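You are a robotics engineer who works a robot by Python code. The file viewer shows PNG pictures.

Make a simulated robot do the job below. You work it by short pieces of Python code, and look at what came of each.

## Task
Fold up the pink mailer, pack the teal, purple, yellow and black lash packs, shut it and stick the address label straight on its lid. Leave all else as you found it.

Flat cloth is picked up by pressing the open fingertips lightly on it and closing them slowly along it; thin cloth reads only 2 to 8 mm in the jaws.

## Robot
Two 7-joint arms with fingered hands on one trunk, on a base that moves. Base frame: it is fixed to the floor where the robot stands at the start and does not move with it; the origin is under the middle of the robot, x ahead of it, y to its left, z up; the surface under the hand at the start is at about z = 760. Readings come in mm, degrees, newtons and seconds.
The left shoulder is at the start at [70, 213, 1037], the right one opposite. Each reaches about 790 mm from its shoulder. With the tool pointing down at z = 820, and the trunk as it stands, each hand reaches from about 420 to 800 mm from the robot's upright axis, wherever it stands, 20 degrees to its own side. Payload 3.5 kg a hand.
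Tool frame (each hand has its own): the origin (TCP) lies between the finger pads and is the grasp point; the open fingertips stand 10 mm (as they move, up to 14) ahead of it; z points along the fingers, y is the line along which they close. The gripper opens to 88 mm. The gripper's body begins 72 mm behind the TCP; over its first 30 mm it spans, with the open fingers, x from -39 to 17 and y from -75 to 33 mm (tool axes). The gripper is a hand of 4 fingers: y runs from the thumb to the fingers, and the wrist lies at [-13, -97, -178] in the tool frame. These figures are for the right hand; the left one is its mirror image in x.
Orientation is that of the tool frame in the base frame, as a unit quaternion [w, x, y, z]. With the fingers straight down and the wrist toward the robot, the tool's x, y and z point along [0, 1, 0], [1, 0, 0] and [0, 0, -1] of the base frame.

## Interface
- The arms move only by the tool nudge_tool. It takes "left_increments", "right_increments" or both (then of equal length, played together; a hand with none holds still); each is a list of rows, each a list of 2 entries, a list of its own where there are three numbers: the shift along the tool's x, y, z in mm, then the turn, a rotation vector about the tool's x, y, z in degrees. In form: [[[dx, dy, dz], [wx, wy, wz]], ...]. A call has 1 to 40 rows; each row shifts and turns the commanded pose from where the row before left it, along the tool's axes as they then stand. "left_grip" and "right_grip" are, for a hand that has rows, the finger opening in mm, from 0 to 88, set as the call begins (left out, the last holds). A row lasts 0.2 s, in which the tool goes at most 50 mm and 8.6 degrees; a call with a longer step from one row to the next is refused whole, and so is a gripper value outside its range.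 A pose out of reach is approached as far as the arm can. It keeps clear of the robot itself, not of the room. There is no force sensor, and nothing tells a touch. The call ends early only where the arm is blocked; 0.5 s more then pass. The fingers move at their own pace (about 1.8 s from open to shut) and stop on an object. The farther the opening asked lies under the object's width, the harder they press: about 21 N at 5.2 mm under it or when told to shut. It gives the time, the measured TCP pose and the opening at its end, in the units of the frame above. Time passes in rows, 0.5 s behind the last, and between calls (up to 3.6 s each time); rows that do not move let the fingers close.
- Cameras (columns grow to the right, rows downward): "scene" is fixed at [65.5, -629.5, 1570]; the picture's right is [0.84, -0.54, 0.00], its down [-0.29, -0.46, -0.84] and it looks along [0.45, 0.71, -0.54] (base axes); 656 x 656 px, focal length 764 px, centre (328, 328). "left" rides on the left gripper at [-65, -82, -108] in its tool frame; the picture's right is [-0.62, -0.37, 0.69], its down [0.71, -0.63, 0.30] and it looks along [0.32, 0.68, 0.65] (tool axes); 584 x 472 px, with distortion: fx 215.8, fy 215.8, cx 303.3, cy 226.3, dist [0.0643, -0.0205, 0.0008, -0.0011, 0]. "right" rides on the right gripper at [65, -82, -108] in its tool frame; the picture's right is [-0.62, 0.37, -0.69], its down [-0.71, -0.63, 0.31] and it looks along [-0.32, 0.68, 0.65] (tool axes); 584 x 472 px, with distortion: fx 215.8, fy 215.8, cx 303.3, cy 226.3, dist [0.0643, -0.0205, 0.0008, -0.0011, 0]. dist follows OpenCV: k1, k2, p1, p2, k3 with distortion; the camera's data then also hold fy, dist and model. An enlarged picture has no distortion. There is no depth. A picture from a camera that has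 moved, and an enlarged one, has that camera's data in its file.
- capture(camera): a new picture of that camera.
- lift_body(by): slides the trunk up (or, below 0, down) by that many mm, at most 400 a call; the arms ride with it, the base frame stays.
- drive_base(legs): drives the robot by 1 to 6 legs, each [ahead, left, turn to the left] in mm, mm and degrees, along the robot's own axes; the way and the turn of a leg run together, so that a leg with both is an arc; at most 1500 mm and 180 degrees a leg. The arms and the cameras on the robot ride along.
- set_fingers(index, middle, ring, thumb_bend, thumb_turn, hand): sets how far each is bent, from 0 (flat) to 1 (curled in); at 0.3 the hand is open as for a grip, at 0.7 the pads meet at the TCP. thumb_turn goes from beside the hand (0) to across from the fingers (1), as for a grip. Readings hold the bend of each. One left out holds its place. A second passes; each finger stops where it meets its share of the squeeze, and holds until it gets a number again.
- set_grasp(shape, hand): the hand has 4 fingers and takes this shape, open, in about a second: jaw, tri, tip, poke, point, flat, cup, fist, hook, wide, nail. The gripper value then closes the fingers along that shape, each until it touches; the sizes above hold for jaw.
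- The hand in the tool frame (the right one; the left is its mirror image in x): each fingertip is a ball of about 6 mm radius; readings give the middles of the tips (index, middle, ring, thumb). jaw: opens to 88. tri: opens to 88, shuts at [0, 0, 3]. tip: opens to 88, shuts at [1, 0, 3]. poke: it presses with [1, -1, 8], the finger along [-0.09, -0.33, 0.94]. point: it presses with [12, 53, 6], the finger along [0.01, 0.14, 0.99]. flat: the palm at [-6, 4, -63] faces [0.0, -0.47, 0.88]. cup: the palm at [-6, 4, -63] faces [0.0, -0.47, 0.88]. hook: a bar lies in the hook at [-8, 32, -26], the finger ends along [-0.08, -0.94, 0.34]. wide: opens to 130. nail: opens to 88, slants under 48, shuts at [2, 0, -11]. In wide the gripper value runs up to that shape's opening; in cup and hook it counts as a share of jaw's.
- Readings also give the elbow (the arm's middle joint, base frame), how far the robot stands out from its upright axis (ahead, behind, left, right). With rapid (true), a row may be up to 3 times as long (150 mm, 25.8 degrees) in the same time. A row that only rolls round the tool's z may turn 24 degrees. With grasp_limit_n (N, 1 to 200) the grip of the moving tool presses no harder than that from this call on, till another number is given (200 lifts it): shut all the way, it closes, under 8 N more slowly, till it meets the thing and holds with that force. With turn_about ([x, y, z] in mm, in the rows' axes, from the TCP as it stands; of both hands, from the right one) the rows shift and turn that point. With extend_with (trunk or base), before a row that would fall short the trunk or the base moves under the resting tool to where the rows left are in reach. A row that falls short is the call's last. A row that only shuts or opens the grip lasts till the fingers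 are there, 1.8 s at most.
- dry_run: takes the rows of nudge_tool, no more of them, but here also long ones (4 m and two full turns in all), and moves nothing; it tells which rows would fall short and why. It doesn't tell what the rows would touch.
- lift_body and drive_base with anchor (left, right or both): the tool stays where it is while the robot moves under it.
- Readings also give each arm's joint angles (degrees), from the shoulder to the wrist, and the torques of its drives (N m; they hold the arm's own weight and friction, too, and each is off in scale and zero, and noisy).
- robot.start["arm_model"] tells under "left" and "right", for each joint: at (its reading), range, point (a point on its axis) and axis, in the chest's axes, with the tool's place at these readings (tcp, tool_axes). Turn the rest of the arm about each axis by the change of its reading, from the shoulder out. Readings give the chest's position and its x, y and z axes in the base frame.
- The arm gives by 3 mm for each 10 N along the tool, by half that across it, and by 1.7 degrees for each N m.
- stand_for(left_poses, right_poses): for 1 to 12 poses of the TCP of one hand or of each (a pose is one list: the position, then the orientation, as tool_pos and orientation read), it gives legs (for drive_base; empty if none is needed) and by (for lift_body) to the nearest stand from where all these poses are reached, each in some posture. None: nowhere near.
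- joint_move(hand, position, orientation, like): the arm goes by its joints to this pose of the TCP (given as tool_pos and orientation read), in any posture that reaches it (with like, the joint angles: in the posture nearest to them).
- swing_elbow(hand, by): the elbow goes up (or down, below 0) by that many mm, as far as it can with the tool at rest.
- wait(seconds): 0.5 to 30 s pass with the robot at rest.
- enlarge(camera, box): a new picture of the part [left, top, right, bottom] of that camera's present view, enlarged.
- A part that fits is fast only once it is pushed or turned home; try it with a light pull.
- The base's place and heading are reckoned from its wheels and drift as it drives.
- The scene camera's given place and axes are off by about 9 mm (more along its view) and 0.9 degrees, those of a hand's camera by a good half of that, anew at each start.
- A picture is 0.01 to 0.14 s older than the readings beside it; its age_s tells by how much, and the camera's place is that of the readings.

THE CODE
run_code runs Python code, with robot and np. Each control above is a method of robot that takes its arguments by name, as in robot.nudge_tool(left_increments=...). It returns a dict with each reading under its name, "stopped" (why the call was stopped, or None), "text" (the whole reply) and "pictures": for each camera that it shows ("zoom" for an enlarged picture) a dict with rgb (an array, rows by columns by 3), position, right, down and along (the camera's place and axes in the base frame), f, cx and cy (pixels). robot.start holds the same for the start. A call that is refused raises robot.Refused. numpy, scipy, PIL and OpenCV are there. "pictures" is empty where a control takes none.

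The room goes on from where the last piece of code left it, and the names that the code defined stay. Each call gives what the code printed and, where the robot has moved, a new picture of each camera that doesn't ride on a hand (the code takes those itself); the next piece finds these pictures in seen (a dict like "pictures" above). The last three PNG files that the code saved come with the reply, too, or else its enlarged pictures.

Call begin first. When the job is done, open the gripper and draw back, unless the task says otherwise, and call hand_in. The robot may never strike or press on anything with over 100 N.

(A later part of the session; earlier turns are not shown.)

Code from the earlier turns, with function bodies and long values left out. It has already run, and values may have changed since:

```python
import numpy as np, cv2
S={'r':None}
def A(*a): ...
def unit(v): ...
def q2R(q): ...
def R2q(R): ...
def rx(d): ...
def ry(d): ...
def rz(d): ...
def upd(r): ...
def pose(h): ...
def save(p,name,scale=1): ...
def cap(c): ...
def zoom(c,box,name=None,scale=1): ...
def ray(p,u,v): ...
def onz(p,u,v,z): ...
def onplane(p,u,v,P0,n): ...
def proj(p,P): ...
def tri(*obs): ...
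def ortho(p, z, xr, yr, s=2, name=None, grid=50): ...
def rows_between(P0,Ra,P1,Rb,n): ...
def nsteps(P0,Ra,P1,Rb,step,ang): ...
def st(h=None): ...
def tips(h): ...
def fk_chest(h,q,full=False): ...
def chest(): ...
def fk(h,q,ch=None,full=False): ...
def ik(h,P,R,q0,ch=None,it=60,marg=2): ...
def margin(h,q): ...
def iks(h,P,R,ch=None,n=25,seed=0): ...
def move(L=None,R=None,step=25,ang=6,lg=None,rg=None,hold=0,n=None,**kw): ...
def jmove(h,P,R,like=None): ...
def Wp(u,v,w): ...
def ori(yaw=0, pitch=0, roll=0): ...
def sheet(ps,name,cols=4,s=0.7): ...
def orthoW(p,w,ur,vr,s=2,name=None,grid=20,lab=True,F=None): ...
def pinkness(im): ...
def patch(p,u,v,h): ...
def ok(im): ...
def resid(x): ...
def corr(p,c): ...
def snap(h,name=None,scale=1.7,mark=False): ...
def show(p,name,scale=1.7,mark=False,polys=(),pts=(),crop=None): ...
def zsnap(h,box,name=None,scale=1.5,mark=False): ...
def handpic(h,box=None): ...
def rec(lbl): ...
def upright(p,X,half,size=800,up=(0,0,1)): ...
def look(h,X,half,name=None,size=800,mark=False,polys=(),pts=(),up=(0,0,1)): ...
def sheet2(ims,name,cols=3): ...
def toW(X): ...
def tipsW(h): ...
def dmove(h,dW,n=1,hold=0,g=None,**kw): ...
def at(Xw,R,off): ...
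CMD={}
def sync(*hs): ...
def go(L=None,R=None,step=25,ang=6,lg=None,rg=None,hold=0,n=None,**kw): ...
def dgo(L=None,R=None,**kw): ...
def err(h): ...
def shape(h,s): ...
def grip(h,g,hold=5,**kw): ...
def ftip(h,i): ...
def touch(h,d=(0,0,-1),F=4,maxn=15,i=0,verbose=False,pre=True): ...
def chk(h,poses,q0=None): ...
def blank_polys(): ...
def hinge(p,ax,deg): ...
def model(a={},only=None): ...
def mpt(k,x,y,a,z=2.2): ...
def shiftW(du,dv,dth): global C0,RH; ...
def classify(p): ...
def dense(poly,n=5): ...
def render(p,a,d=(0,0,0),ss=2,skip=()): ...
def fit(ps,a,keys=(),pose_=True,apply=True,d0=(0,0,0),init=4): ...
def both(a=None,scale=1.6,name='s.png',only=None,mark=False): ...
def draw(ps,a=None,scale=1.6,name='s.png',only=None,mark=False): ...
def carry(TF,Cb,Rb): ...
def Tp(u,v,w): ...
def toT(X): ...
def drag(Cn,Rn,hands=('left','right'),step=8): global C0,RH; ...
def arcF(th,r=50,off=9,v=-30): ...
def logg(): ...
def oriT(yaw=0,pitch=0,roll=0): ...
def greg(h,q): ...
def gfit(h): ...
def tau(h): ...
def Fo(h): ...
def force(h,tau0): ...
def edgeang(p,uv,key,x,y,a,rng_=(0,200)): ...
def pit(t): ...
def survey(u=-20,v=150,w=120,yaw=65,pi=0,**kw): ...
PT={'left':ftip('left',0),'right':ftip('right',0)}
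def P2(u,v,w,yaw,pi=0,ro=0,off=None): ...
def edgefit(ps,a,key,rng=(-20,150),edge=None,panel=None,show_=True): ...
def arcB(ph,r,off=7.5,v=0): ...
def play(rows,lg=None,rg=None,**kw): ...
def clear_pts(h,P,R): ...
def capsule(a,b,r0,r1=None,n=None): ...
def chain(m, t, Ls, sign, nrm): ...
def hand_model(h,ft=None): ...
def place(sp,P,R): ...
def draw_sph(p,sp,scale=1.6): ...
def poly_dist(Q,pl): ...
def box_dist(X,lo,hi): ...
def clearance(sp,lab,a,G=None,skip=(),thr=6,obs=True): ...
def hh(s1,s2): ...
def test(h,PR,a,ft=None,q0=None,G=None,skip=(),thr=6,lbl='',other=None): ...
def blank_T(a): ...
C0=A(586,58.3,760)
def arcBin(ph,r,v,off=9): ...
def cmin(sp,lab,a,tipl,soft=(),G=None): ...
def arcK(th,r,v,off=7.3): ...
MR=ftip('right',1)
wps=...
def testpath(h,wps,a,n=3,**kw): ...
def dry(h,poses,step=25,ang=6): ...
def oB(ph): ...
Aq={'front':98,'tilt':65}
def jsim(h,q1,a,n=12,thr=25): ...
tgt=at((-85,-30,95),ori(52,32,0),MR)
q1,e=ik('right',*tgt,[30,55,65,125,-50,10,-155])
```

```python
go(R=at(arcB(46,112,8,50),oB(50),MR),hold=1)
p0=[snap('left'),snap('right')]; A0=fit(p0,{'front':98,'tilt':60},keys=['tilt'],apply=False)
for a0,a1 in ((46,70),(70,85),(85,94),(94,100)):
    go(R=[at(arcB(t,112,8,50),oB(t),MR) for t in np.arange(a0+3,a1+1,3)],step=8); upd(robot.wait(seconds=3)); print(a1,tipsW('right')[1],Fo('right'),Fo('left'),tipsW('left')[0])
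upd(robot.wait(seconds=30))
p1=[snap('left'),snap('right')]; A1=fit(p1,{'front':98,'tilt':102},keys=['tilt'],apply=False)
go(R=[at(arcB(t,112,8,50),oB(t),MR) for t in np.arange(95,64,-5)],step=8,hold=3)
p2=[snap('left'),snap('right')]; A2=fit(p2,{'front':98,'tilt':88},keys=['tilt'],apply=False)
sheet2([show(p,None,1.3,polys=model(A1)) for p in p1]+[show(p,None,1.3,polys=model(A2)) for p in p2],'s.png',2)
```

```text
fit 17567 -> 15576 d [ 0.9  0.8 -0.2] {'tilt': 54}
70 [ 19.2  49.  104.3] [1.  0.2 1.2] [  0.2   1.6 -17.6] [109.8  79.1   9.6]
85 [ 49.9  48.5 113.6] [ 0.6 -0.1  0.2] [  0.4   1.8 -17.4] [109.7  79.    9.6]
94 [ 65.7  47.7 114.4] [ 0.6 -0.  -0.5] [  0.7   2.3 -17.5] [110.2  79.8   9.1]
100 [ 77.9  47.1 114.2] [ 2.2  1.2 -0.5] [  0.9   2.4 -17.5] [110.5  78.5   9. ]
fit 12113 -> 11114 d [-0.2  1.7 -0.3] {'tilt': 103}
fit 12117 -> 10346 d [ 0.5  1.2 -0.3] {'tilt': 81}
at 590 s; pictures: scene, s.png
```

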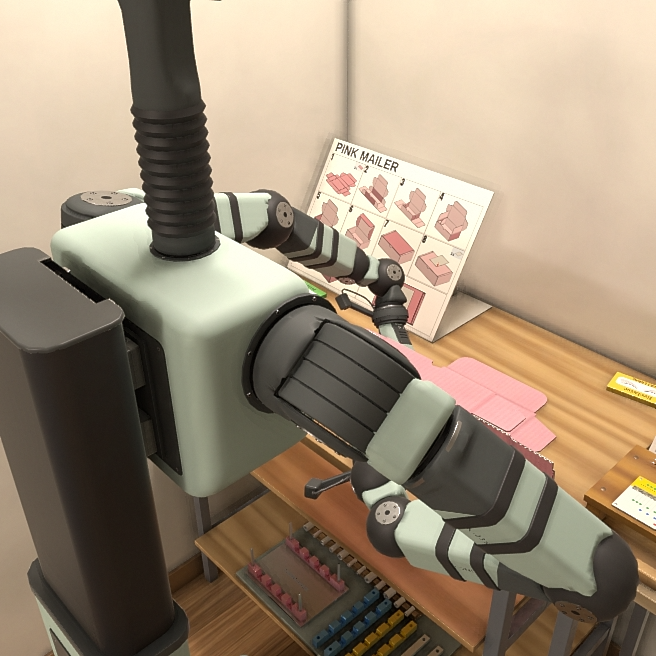

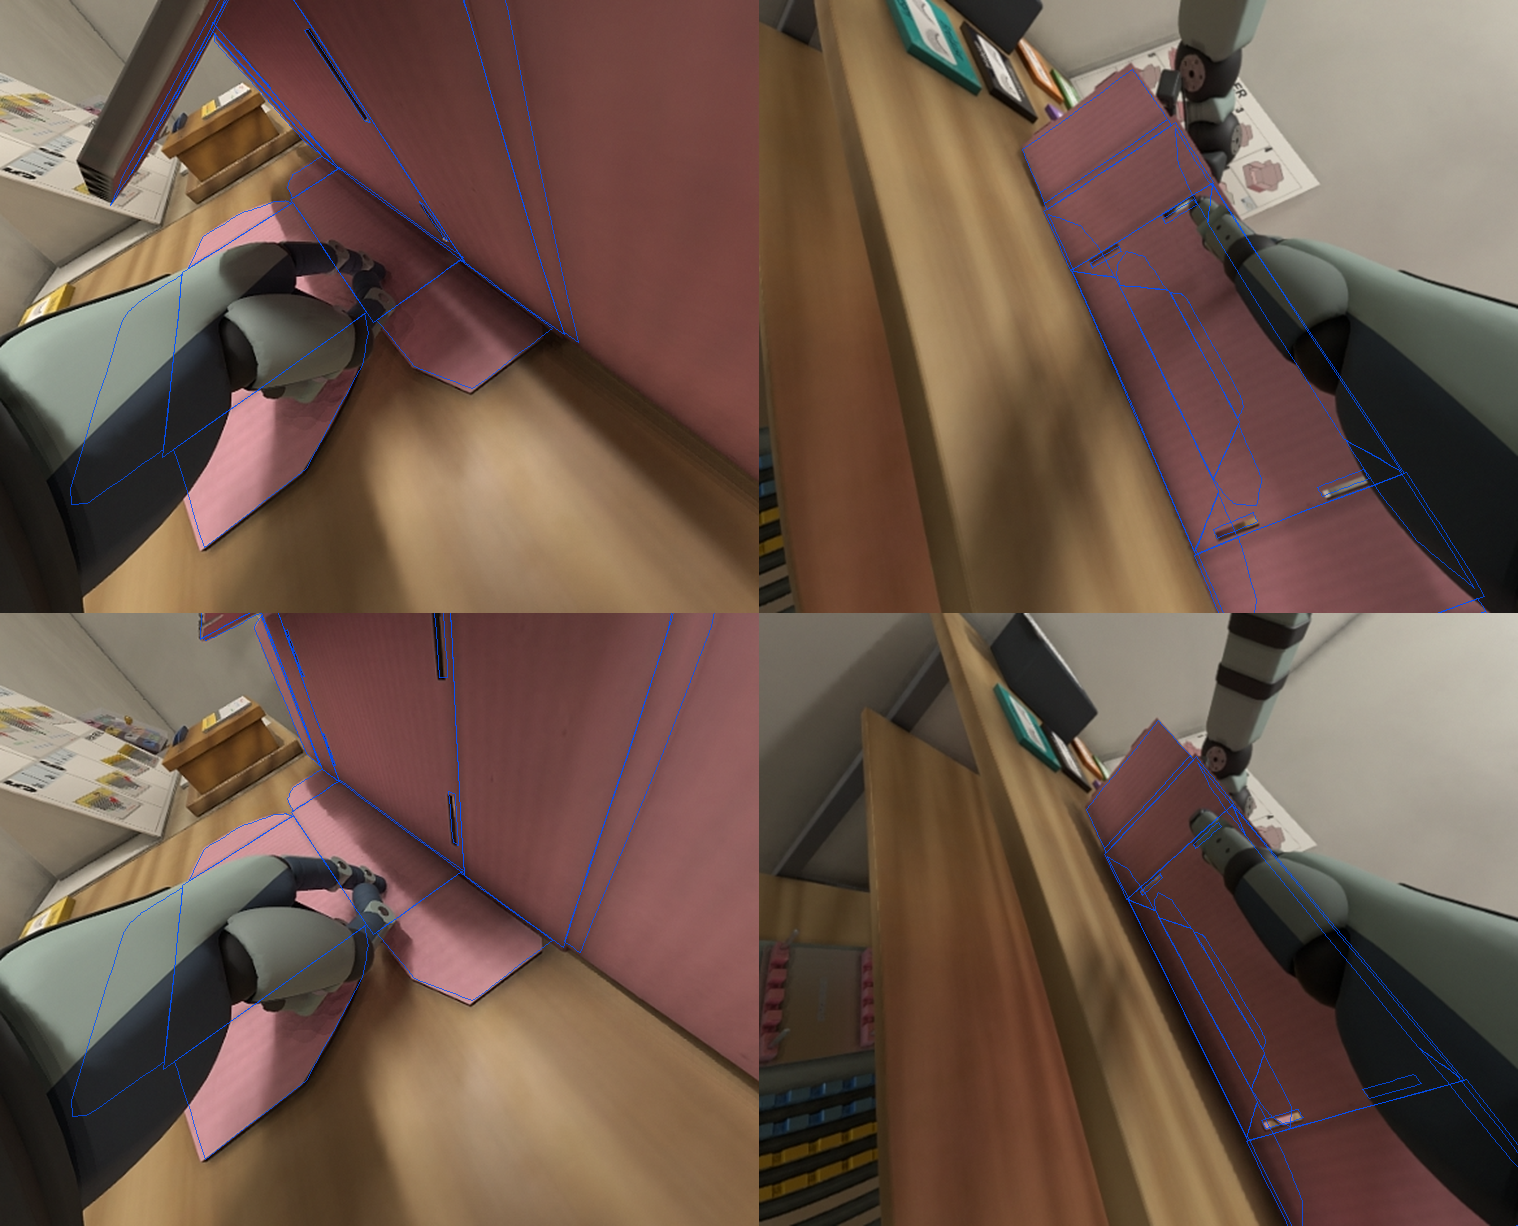

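```python
for v_,o in ((80,(-97,0,-26)),(80,(-100,0,-34)),(92,(-100,0,-34)),(92,(-103,5,-30)),(92,(-105,0,-30)),(92,(-100,-5,-38))):
    test('left',at((110,v_,8.5),ori(*o),ftip('left',0)),{'front':98,'tilt':114},thr=12,skip=('t0','f0'),lbl=(v_,o))
dry('right',[at(arcB(t,112,8,50),oB(t),MR) for t in (85,103,115)])
```

```text
(80, (-97, 0, -26)) l e0 m34 [80, 11, 24, 38, -27, -72, -72] {'palm/feL': -7, 'cam/innerL': -2, 'thenar/feL': 2, 'f2/dustL': 12} 
(80, (-100, 0, -34)) l e8 m2 [66, 0, 33, 4, 0, -98, -91] {'palm/feL': 4, 'f2/dustL': 5, 'thenar/feL': 8, 'f2/table': 8, 'f1/dustL': 9, 'f1/table': 12} 
(92, (-100, 0, -34)) l e7 m2 [66, 1, 33, 4, 0, -98, -92] {'f2/dustL': 5, 'palm/feL': 6, 'f2/table': 8, 'f1/dustL': 9, 'thenar/feL': 11, 'f1/table': 12} 
(92, (-103, 5, -30)) l e11 m2 [65, 2, 35, 4, 0, -99, -99] {'f2/dustL': 5, 'f2/table': 7, 'palm/feL': 8, 'f1/dustL': 8, 't2/dustL': 10, 'f1/table': 10} 
(92, (-105, 0, -30)) l e5 m4 [67, 1, 30, 6, 0, -96, -97] {'palm/feL': 2, 'thenar/feL': 7, 'f2/dustL': 9, 'f2/table': 11, 'f1/dustL': 12} 
(92, (-100, -5, -38)) l e14 m2 [66, 0, 29, 4, 0, -100, -87] {'palm/feL': 5, 'f2/dustL': 6, 'thenar/feL': 8, 'f2/table': 8, 'f1/dustL': 10} 
every row is in reach
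at 590 s; pictures: scene
```

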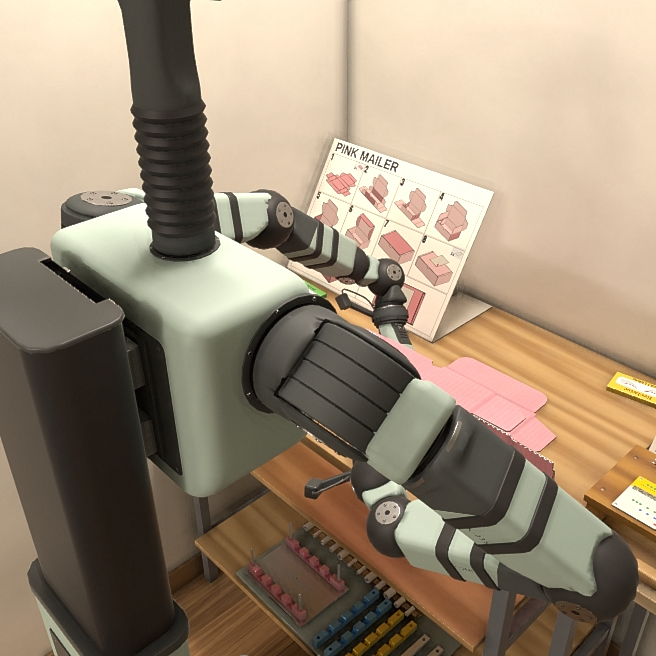

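```python
Rl=ori(-98,2,-28); test('left',at((110,93,8.5),Rl,ftip('left',0)),{'front':98,'tilt':114},thr=12,skip=('t0','f0'))
dgo(L=(0,0,12),step=4)
go(L=at((110,93,14),Rl,ftip('left',0)),step=8); tl=touch('left',F=14,i=0,maxn=20)
for a0,a1 in ((70,100),(100,106),(106,112)):
    go(R=[at(arcB(t,112,8,55),oB(t),MR) for t in np.arange(a0+3,a1+1,3)],step=8); upd(robot.wait(seconds=2)); print(a1,tipsW('right')[1],Fo('right'),Fo('left'),tipsW('left')[0])
upd(robot.wait(seconds=30))
p1=[snap('left'),snap('right')]; A1=fit(p1,{'front':98,'tilt':114},keys=['tilt'],apply=False)
go(R=[at(arcB(t,112,8,55),oB(t),MR) for t in np.arange(105,69,-5)],step=8,hold=3)
p2=[snap('left'),snap('right')]; A2=fit(p2,{'front':98,'tilt':90},keys=['tilt'],apply=False)
sheet2([show(p,None,1.3,polys=model(A1)) for p in p1]+[show(p,None,1.3,polys=model(A2)) for p in p2],'s.png',2)
```

```text
l e0 m26 [74, 11, 30, 28, -24, -81, -75] {'cam/innerL': -1, 'palm/feL': 3, 'f2/dustL': 9, 'thenar/feL': 10, 'f1/dustL': 11, 'f2/table': 11} 
touch left tip [106.4  87.2   8.6] F [  0.7  -0.9 -17.2] err [1.2 1.4 5.3]
100 [ 77.4  53.6 116. ] [ 1.2  0.4 -0.5] [  1.7   2.3 -19.7] [105.7  86.8   7.5]
106 [ 90.7  51.8 113.3] [0.6 0.3 0.1] [  1.8   2.3 -20.1] [105.7  86.6   7.6]
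112 [ 99.8  53.9 110.8] [1.1 0.4 0.6] [  1.3   2.2 -20.1] [105.9  86.6   7.7]
fit 17015 -> 14501 d [-0.6  3.4 -0.5] {'tilt': 113}
fit 12442 -> 11284 d [-0.3  2.4 -0.5] {'tilt': 89}
at 646 s; pictures: scene, s.png
```

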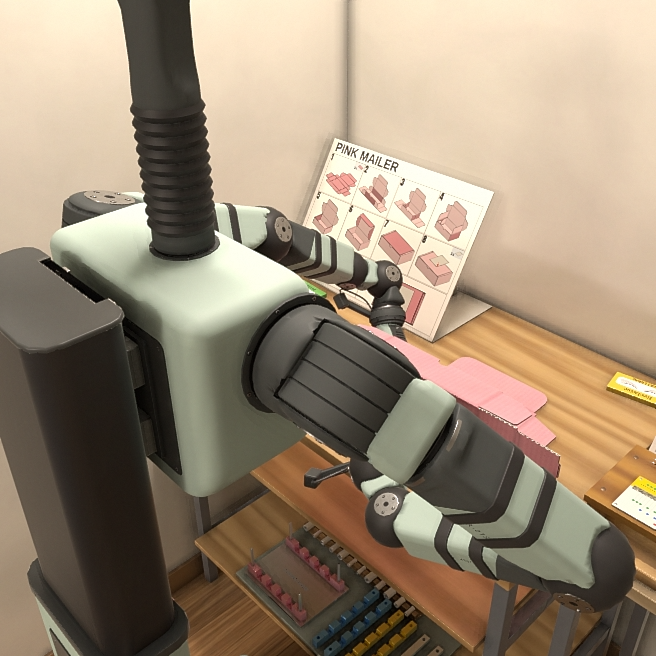

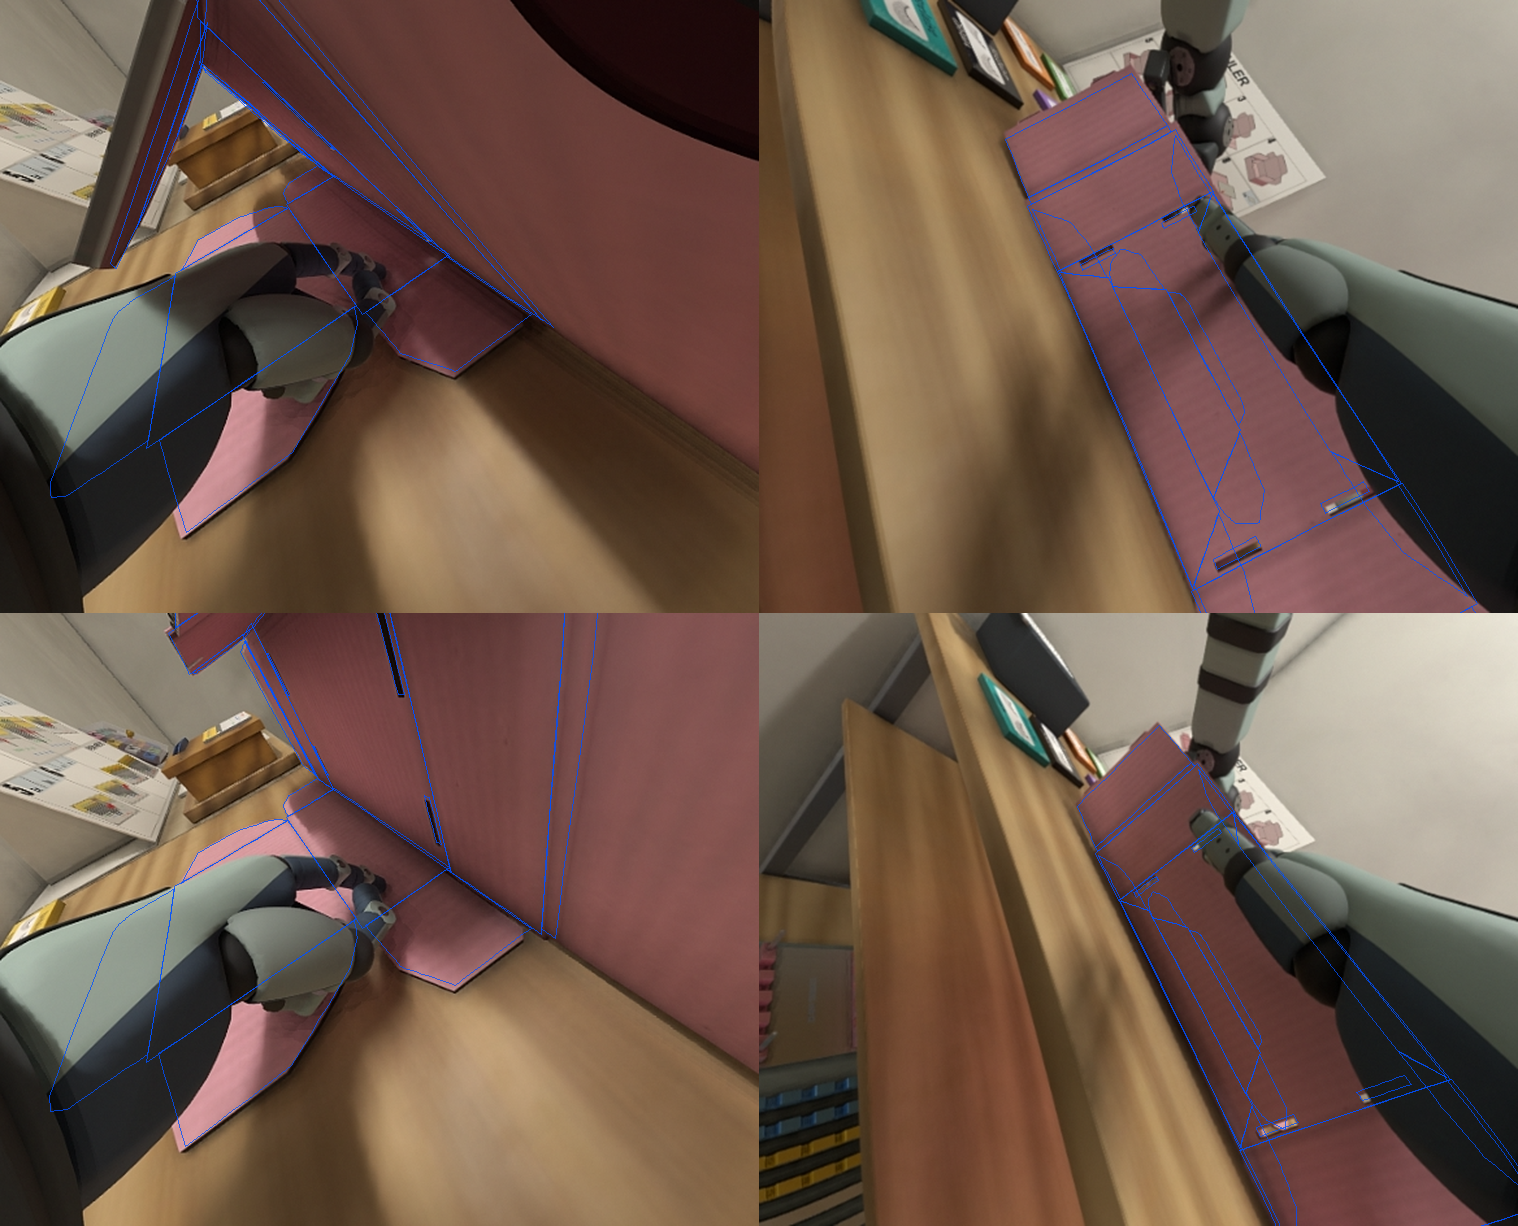

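```python
shiftW(0,2,-0.4); ANG={'front':98,'tilt':89}; PT['left']=ftip('left',0)
R1=ori(-90,0,-22); R2=ori(-85,0,-5)
wl=[at((106,90,20),Rl,PT['left']),at((112,195,35),R1,PT['left']),at((125,205,150),R2,PT['left']),at((150,40,160),R2,PT['left']),at((148,35,118),R2,PT['left'])]
testpath('left',wl,ANG,n=2,thr=12)
go(L=wl,step=20); st('left')
ps=both(); ANG=fit(ps,ANG,keys=['tilt','front']); draw(ps,ANG); print(mpt('front',-129.7,30,ANG))
```

```text
0.5 l e0 m29 [76, 11, 29, 31, -25, -79, -74] {'t0/back': 2, 't0/table': 4, 'f2/dustL': 11} 
1.0 l e0 m33 [78, 12, 28, 35, -26, -78, -73] {'t0/back': 12} 
1.5 l e0 m42 [85, 19, 20, 45, -33, -71, -72] {} 
2.0 l e0 m48 [89, 25, 15, 51, -36, -67, -73] {} 
2.5 l e0 m42 [108, 25, 0, 70, -42, -53, -74] {} 
3.0 l e0 m41 [122, 23, -9, 84, -43, -44, -78] {} 
3.5 l e0 m38 [122, 15, -2, 86, -39, -38, -72] {} 
4.0 l e0 m30 [121, 7, 6, 83, -36, -35, -64] {} 
4.5 l e0 m30 [118, 7, 6, 82, -35, -33, -65] {} 
5.0 l e0 m29 [115, 6, 6, 81, -35, -31, -66] {'f3/front': 6, 't3/front': 6} 
left P [731.3 175.5 876.9] y [0.29, -0.96, -0.0] z [-0.09, -0.02, -1.0] g 0.0 point j [116, 8, 9, 84, -30, -31, -69] el [536, 311, 1270]
fit 10234 -> 9289 d [ 0.  -0.7 -0.3] {'tilt': 88, 'front': 95}
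C0 [596.3  56.2 760. ] heading 11.27
[125.8  30.  129.7]
at 651 s; pictures: scene, s.png
```

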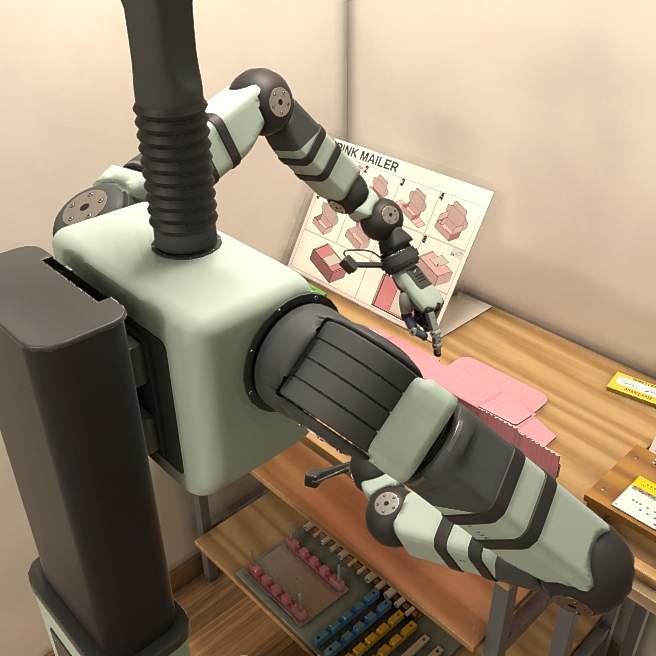

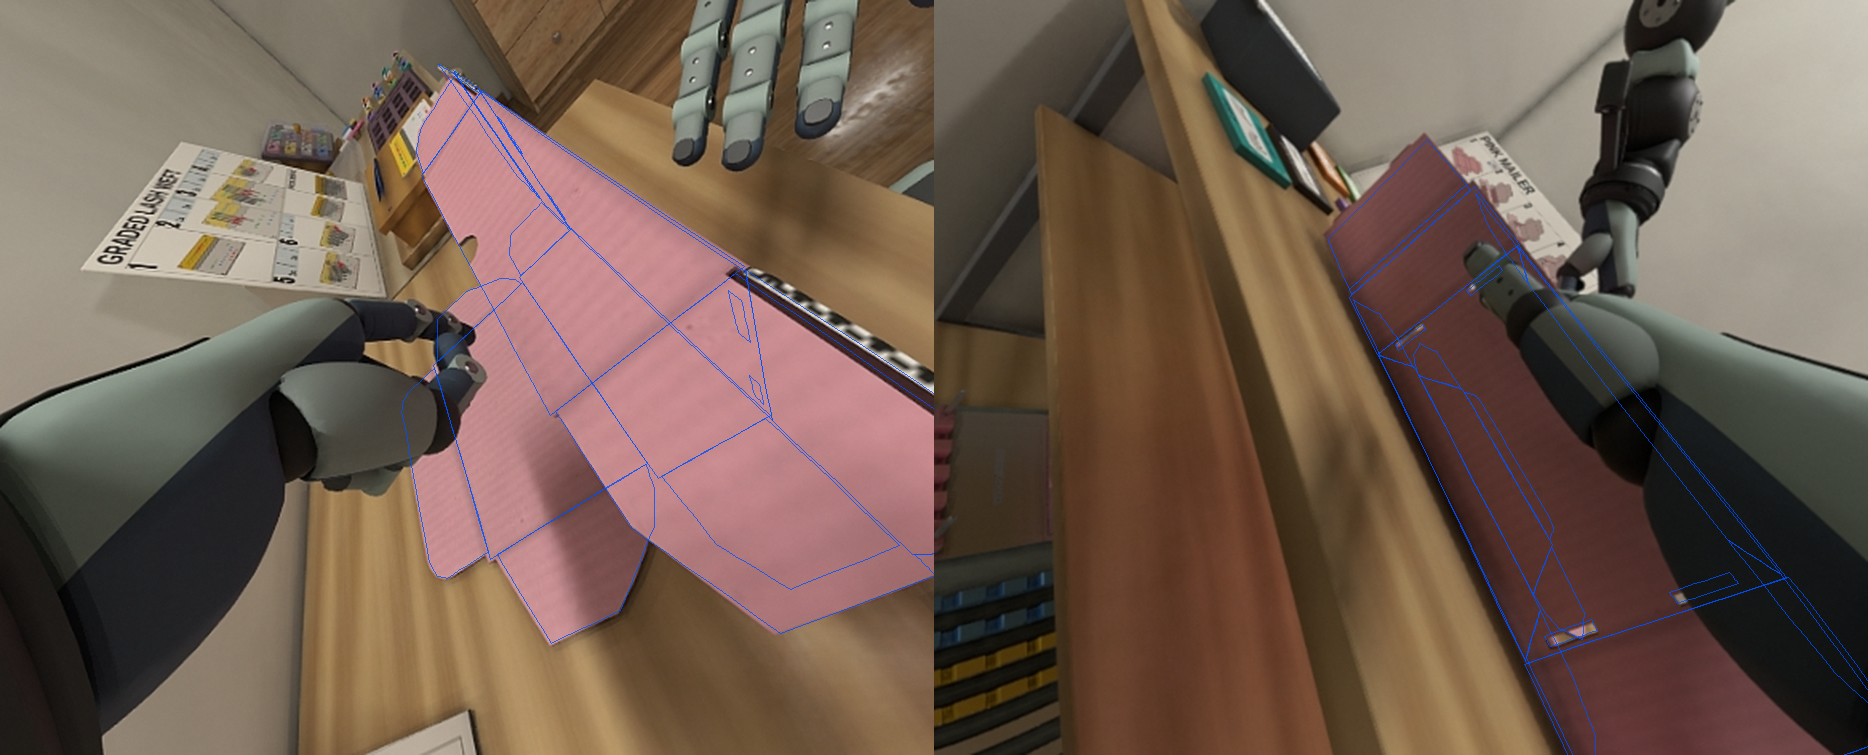

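```python
def aR(ph): return {'front':95,'tilt':max(ph,1e-3),'back':88-ph}
def tipL(ph): return mpt('front',-129.7,35,aR(ph),1.2)+A(7,0,-9)
phs=np.arange(88,31,-4)
go(L=at(tipL(88)+A(3,0,0),R2,PT['left']),R=at(arcB(76,112,8,20),oB(76),MR),step=8)
go(L=[at(tipL(t),R2,PT['left']) for t in phs[:6]],R=[at(arcB(t-10,112,8,20),oB(t-10),MR) for t in phs[:6]],step=6,hold=1)
ps=both(aR(phs[5])); print(Fo('left'),Fo('right'))
```

```text
[-0.1 -0.2 -0.2] [0.2 0.3 0.5]
at 656 s; pictures: scene, s.png
```

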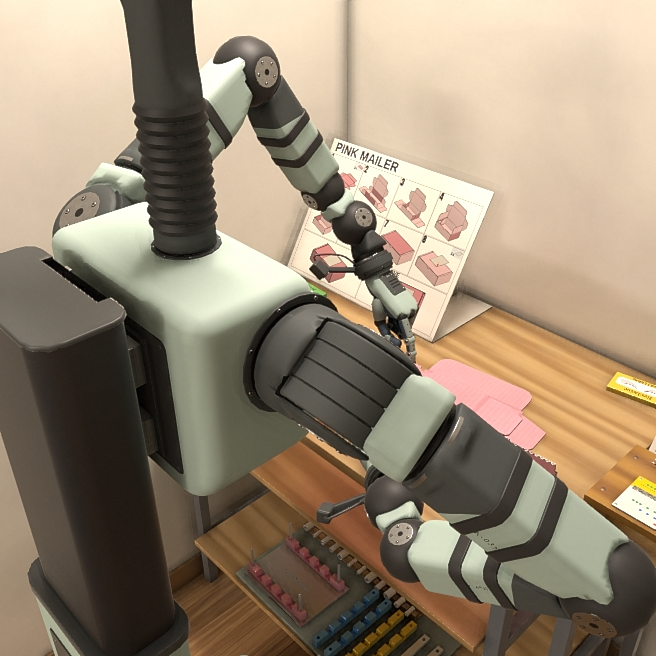

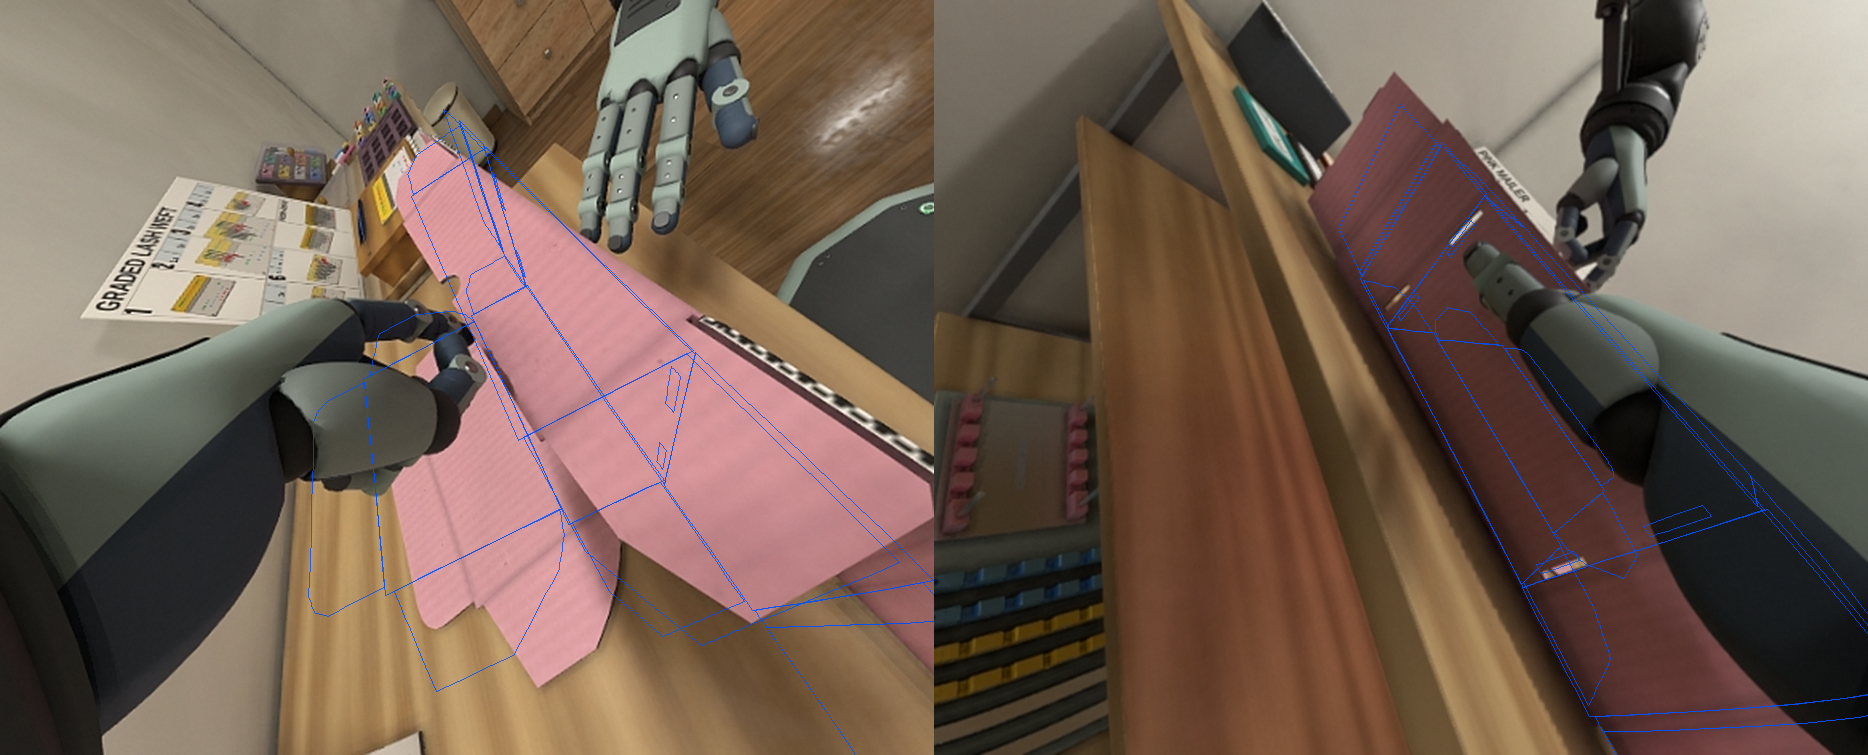

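```python
A1=fit(ps,{'front':93,'tilt':70,'back':12,'lid':-4},keys=['tilt','back','lid'],d0=(-3,0,5)); draw(ps,A1); print(tipsW('left')[0],tipsW('right')[:3],mpt('front',-129.7,35,A1,1.2))
```

```text
fit 25272 -> 11103 d [-19.4  -8.3   6. ] {'tilt': 79, 'back': 1, 'lid': -1}
C0 [578.8  44.3 760. ] heading 17.25
[109.6  35.1 132.8] [[ 2.8 32.1 88.6]
 [21.9 23.8 92.6]
 [26.4  5.4 94.4]] [102.4  35.  141.2]
at 656 s; pictures: s.png
```

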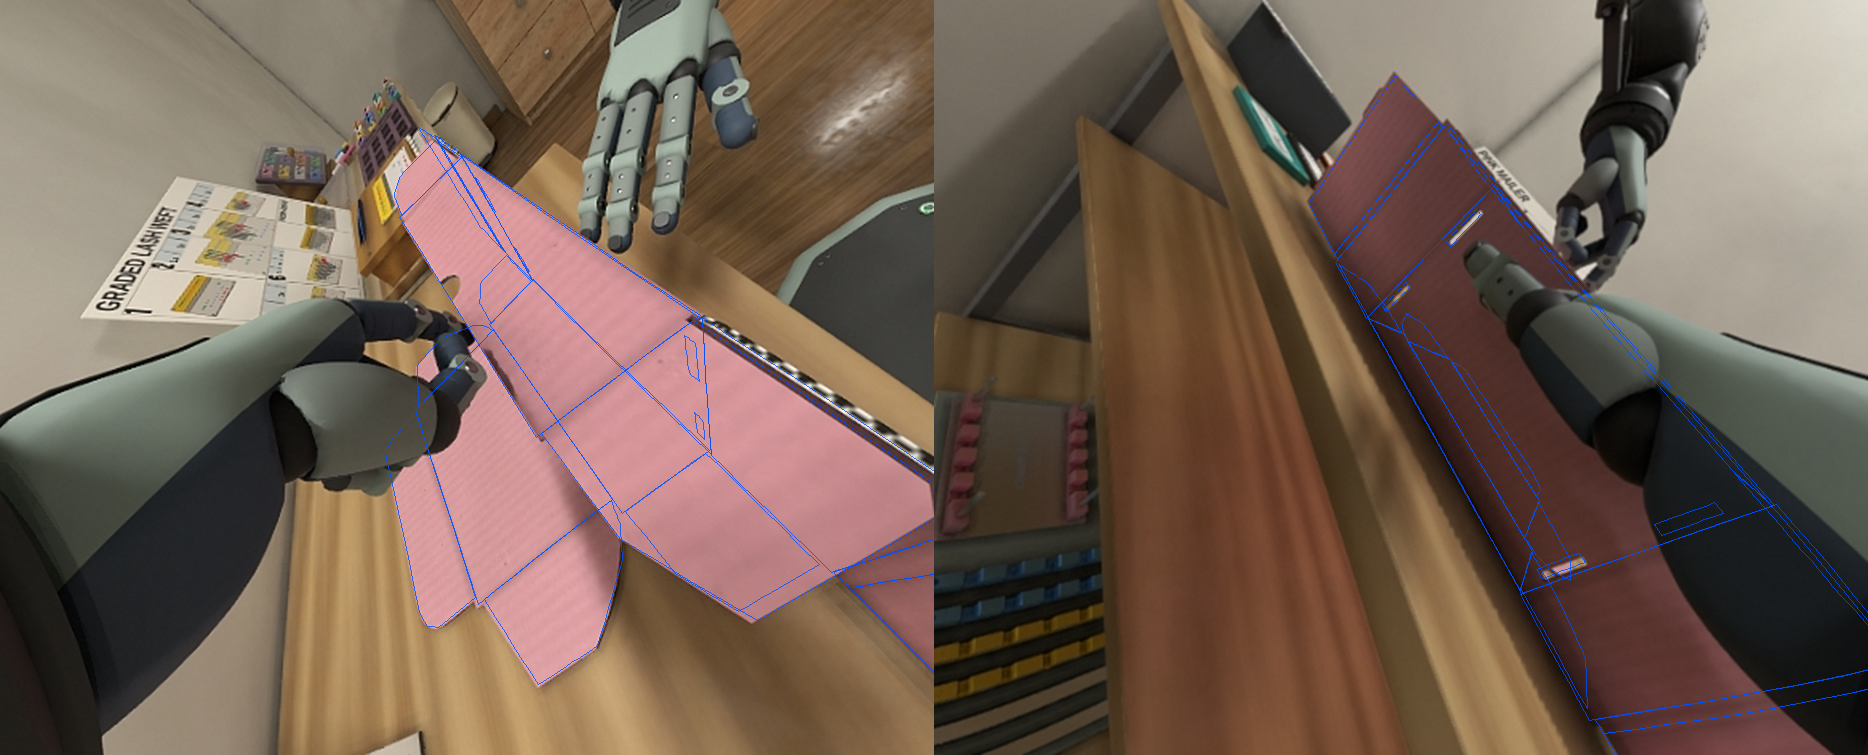

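```python
Rb_=ori(42,20,0); RG=ftip('right',2)
wr=[at((10,0,50),Rb_,RG),at((35,10,11),Rb_,RG),at((57,10,10),Rb_,RG)]
testpath('right',wr,A1,n=1,thr=6)
go(R=wr,step=12,hold=1); print(tipsW('right'),Fo('right'))
R2=CMD['left'][1]
def aR(ph): return {'front':93,'tilt':max(ph,1e-3),'back':84-ph}
def tipL(ph): return mpt('front',-129.7,25,aR(ph),1.2)+A(7,0,-9-(79-ph)*0.12)
go(L=[at(tipL(t)+A(2,0,0),R2,PT['left']) for t in (79,)],step=6)
go(L=[at(tipL(t),R2,PT['left']) for t in np.arange(76,57,-3)],step=6,hold=1); print(Fo('left'),Fo('right'))
ps=both(); A1=fit(ps,{'front':93,'tilt':60,'back':20,'lid':-4},keys=['tilt','back','lid']); draw(ps,A1)
```

```text
1.0 r e0 m14 [42, 53, 60, 130, -40, 31, -148] {} 
2.0 r e0 m25 [42, 47, 61, 119, -37, 28, -141] {'t0/table': -1, 't1/table': 2, 'f0/table': 3, 't3/table': 5, 'f1/table': 5, 't2/table': 5} 
3.0 r e0 m28 [45, 46, 62, 116, -32, 28, -136] {'thenar/table': -2, 't0/table': -2, 't3/table': -2, 'f3/table': -2, 't2/base': 1, 't1/table': 1, 'f0/table': 2, 'f1/table': 4, 't2/table': 4} 
[[ 31.4  32.4   7.7]
 [ 51.3  25.4  10.3]
 [ 57.9   7.2  11.8]
 [-11.8  25.8  17.7]] [-1.9 -1.6  2.8]
[-0.3 -0.1  0.1] [ 0.6  1.3 -0.3]
fit 19989 -> 15761 d [ 2.1 -0.4  0.2] {'tilt': 58, 'back': 22, 'lid': 1}
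C0 [581.   44.5 760. ] heading 17.44
at 662 s; pictures: scene, s.png
```

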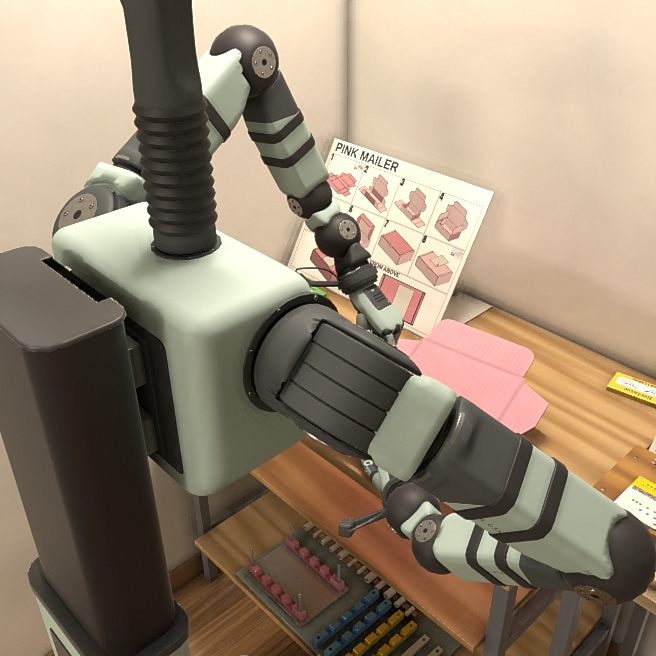

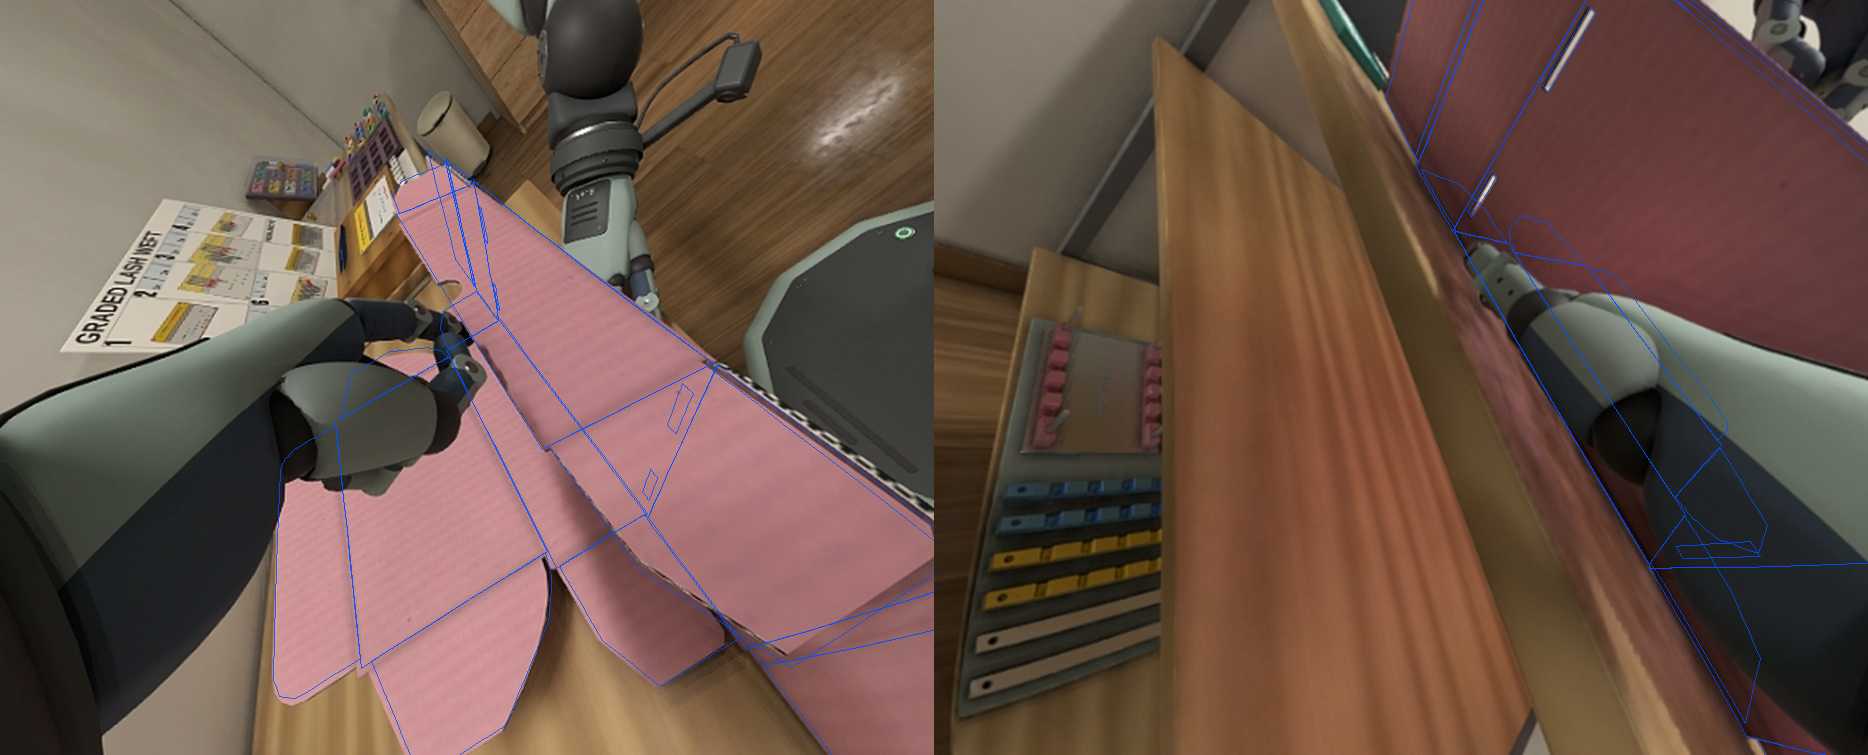

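```python
go(L=[at(tipL(t),R2,PT['left']) for t in np.arange(55,45,-3)],step=6,hold=1)
Rr=ori(42,32,0)
go(R=[at((25,10,14),Rb_,RG),at(arcB(28,112,8,10),Rr,RG)],step=12)
go(L=[at(tipL(t),R2,PT['left']) for t in np.arange(43,29,-2)],step=5,hold=3)
ps=both(); A1=fit(ps,{'front':93,'tilt':28,'back':55,'lid':0},keys=['tilt','back','lid']); draw(ps,A1); print(toT(C0))
```

```text
fit 15660 -> 13738 d [ 4.1 -2.   0.3] {'tilt': 27, 'back': 53, 'lid': 2}
C0 [585.5  43.9 760. ] heading 17.78
[-106.3   -7.8    0. ]
at 670 s; pictures: scene, s.png
```

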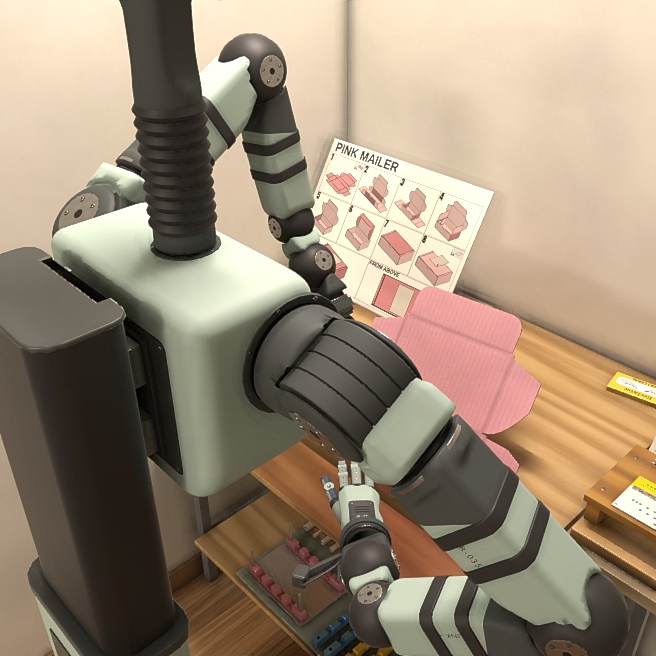

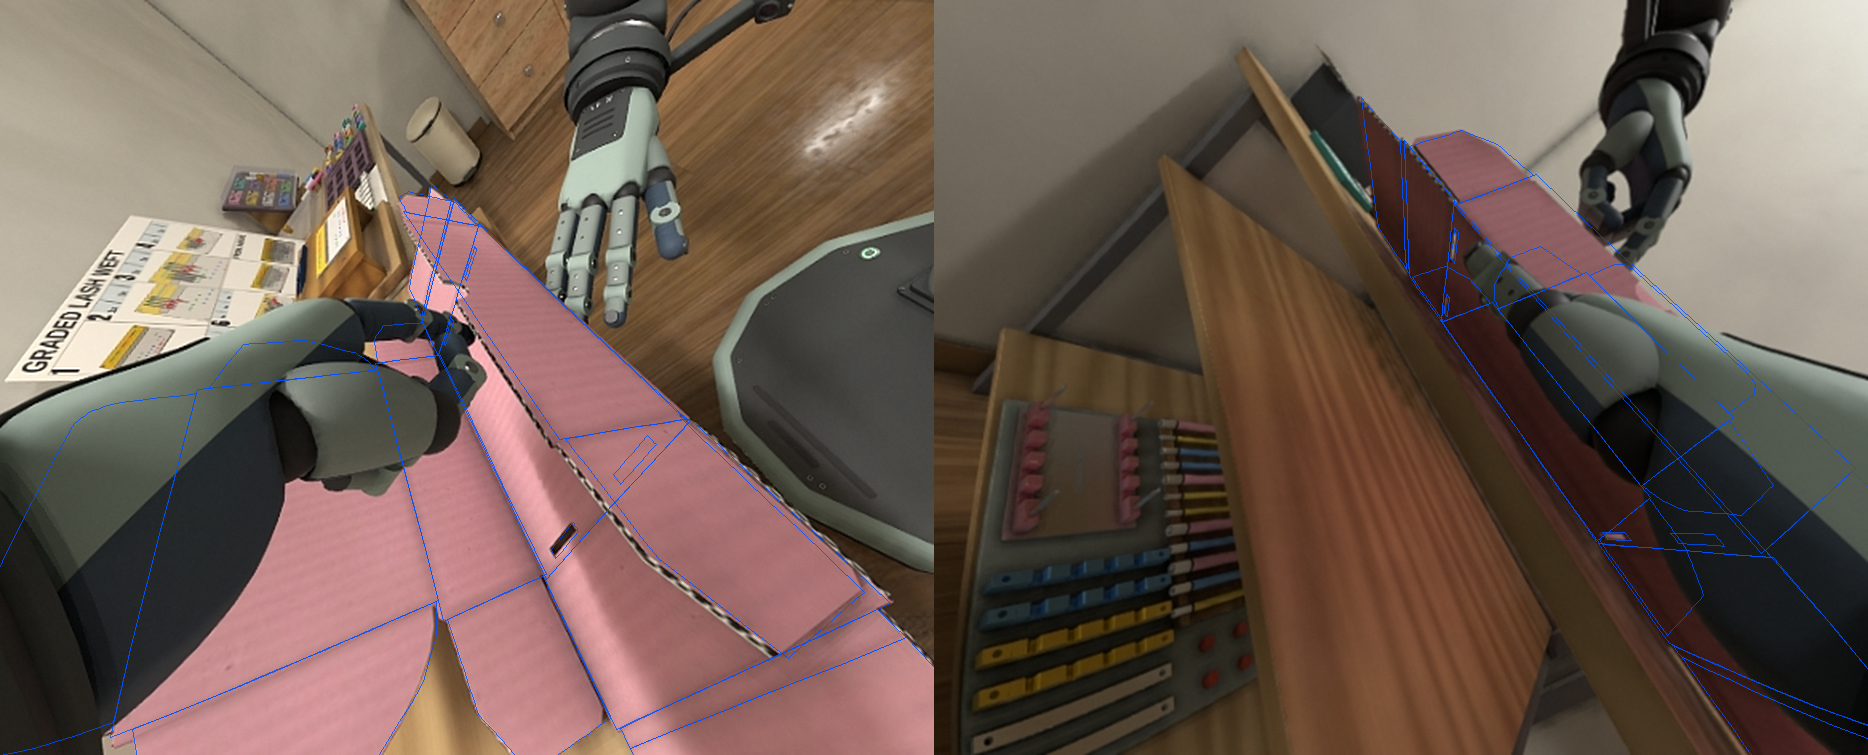

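```python
phs=np.arange(24,-1,-3)
go(L=[at(tipL(max(t,12))+A(4,0,0),R2,PT['left']) for t in phs],R=[at(arcB(t,np.interp(t,[8,24],[123,114]),8,10),Rr,RG) for t in phs],step=6,hold=2)
print(Fo('left'),Fo('right'))
dgo(R=(-3,0,-8)); 
go(L=at((-20,110,130),ori(-75,0,0),PT['left']),R=at((-100,-5,-14),Rr,RG))
ps=both(); ANG=fit(ps,{'front':95,'back':86,'lid':0},keys=['back','lid']); draw(ps,ANG); print(toT(C0))
```

```text
[-0.  -0.5 -0.7] [0.1 0.4 0.4]
NOTE ['left hand out of reach, approached as far as the arm can: row 5 (row 5: joint 4 at its end (1 is at the shoulder); short by 8.0 mm and 1.0 degrees)']
Traceback (most recent call last):
  File "code70", line 6, in <module>
    go(L=at((-20,110,130),ori(-75,0,0),PT['left']),R=at((-100,-5,-14),Rr,RG))
    ~~^^^^^^^^^^^^^^^^^^^^^^^^^^^^^^^^^^^^^^^^^^^^^^^^^^^^^^^^^^^^^^^^^^^^^^^
RuntimeError: stopped: None
at 676 s; pictures: scene
```

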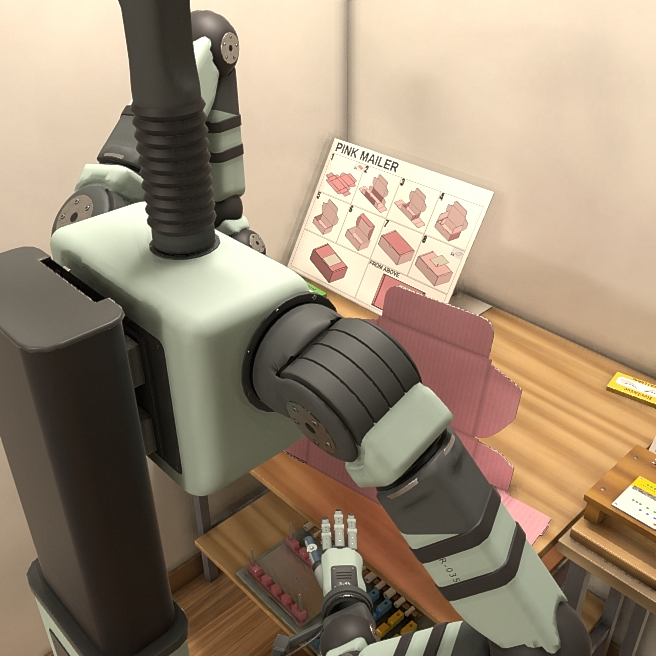

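```python
print(tipsW('left')[0],tipsW('right')[2])
upd(robot.drive_base(legs=[[-135,-10,0]])); print(S['r']['robot x, y, heading'],S['r']['stopped'])
upd(robot.lift_body(by=40)); sync()
go(R=at((-190,-60,110),ori(50,25,0),MR))
shape('right','point'); upd(robot.wait(seconds=0.8))
jmove('right',Wp(-70,-170,130),ori(60,0,0),like=[85,55,75,110,35,0,-100]); sync('right')
upd(robot.swing_elbow(hand='left',by=-120))
survey(u=-35,v=160,w=125,yaw=60); st()
ps=both(); ANG=fit(ps,{'front':95,'back':86,'lid':0},keys=['back','lid']); ANG=edgefit(ps,ANG,'front',(60,130)); draw(ps,ANG); print(toT(C0))
```

```text
[-18.8 105.5 126. ] [-98.4  -5.9 -14.3]
[111.7, -31.3, 11.1] None
left P [505.3 185.  884.8] y [0.74, -0.67, -0.0] z [-0.0, 0.0, -1.0] g 0.0 point j [109, 49, 42, 121, 18, 12, -84] el [298, 433, 1250]
right P [ 601.  -117.3  883.4] y [0.21, 0.98, 0.0] z [0.01, -0.0, -1.0] g 0.0 point j [92, 56, 68, 106, 34, -7, -108] el [447, -420, 1198]
fit 18652 -> 14365 d [2.  0.3 0.7] {'back': 78, 'lid': 1}
C0 [587.3  44.7 760. ] heading 18.48
front 99.0 each [99.5 99. ] [13.3 12.1]
[-104.4   -7.2    0. ]
at 689 s; pictures: scene, s.png
```

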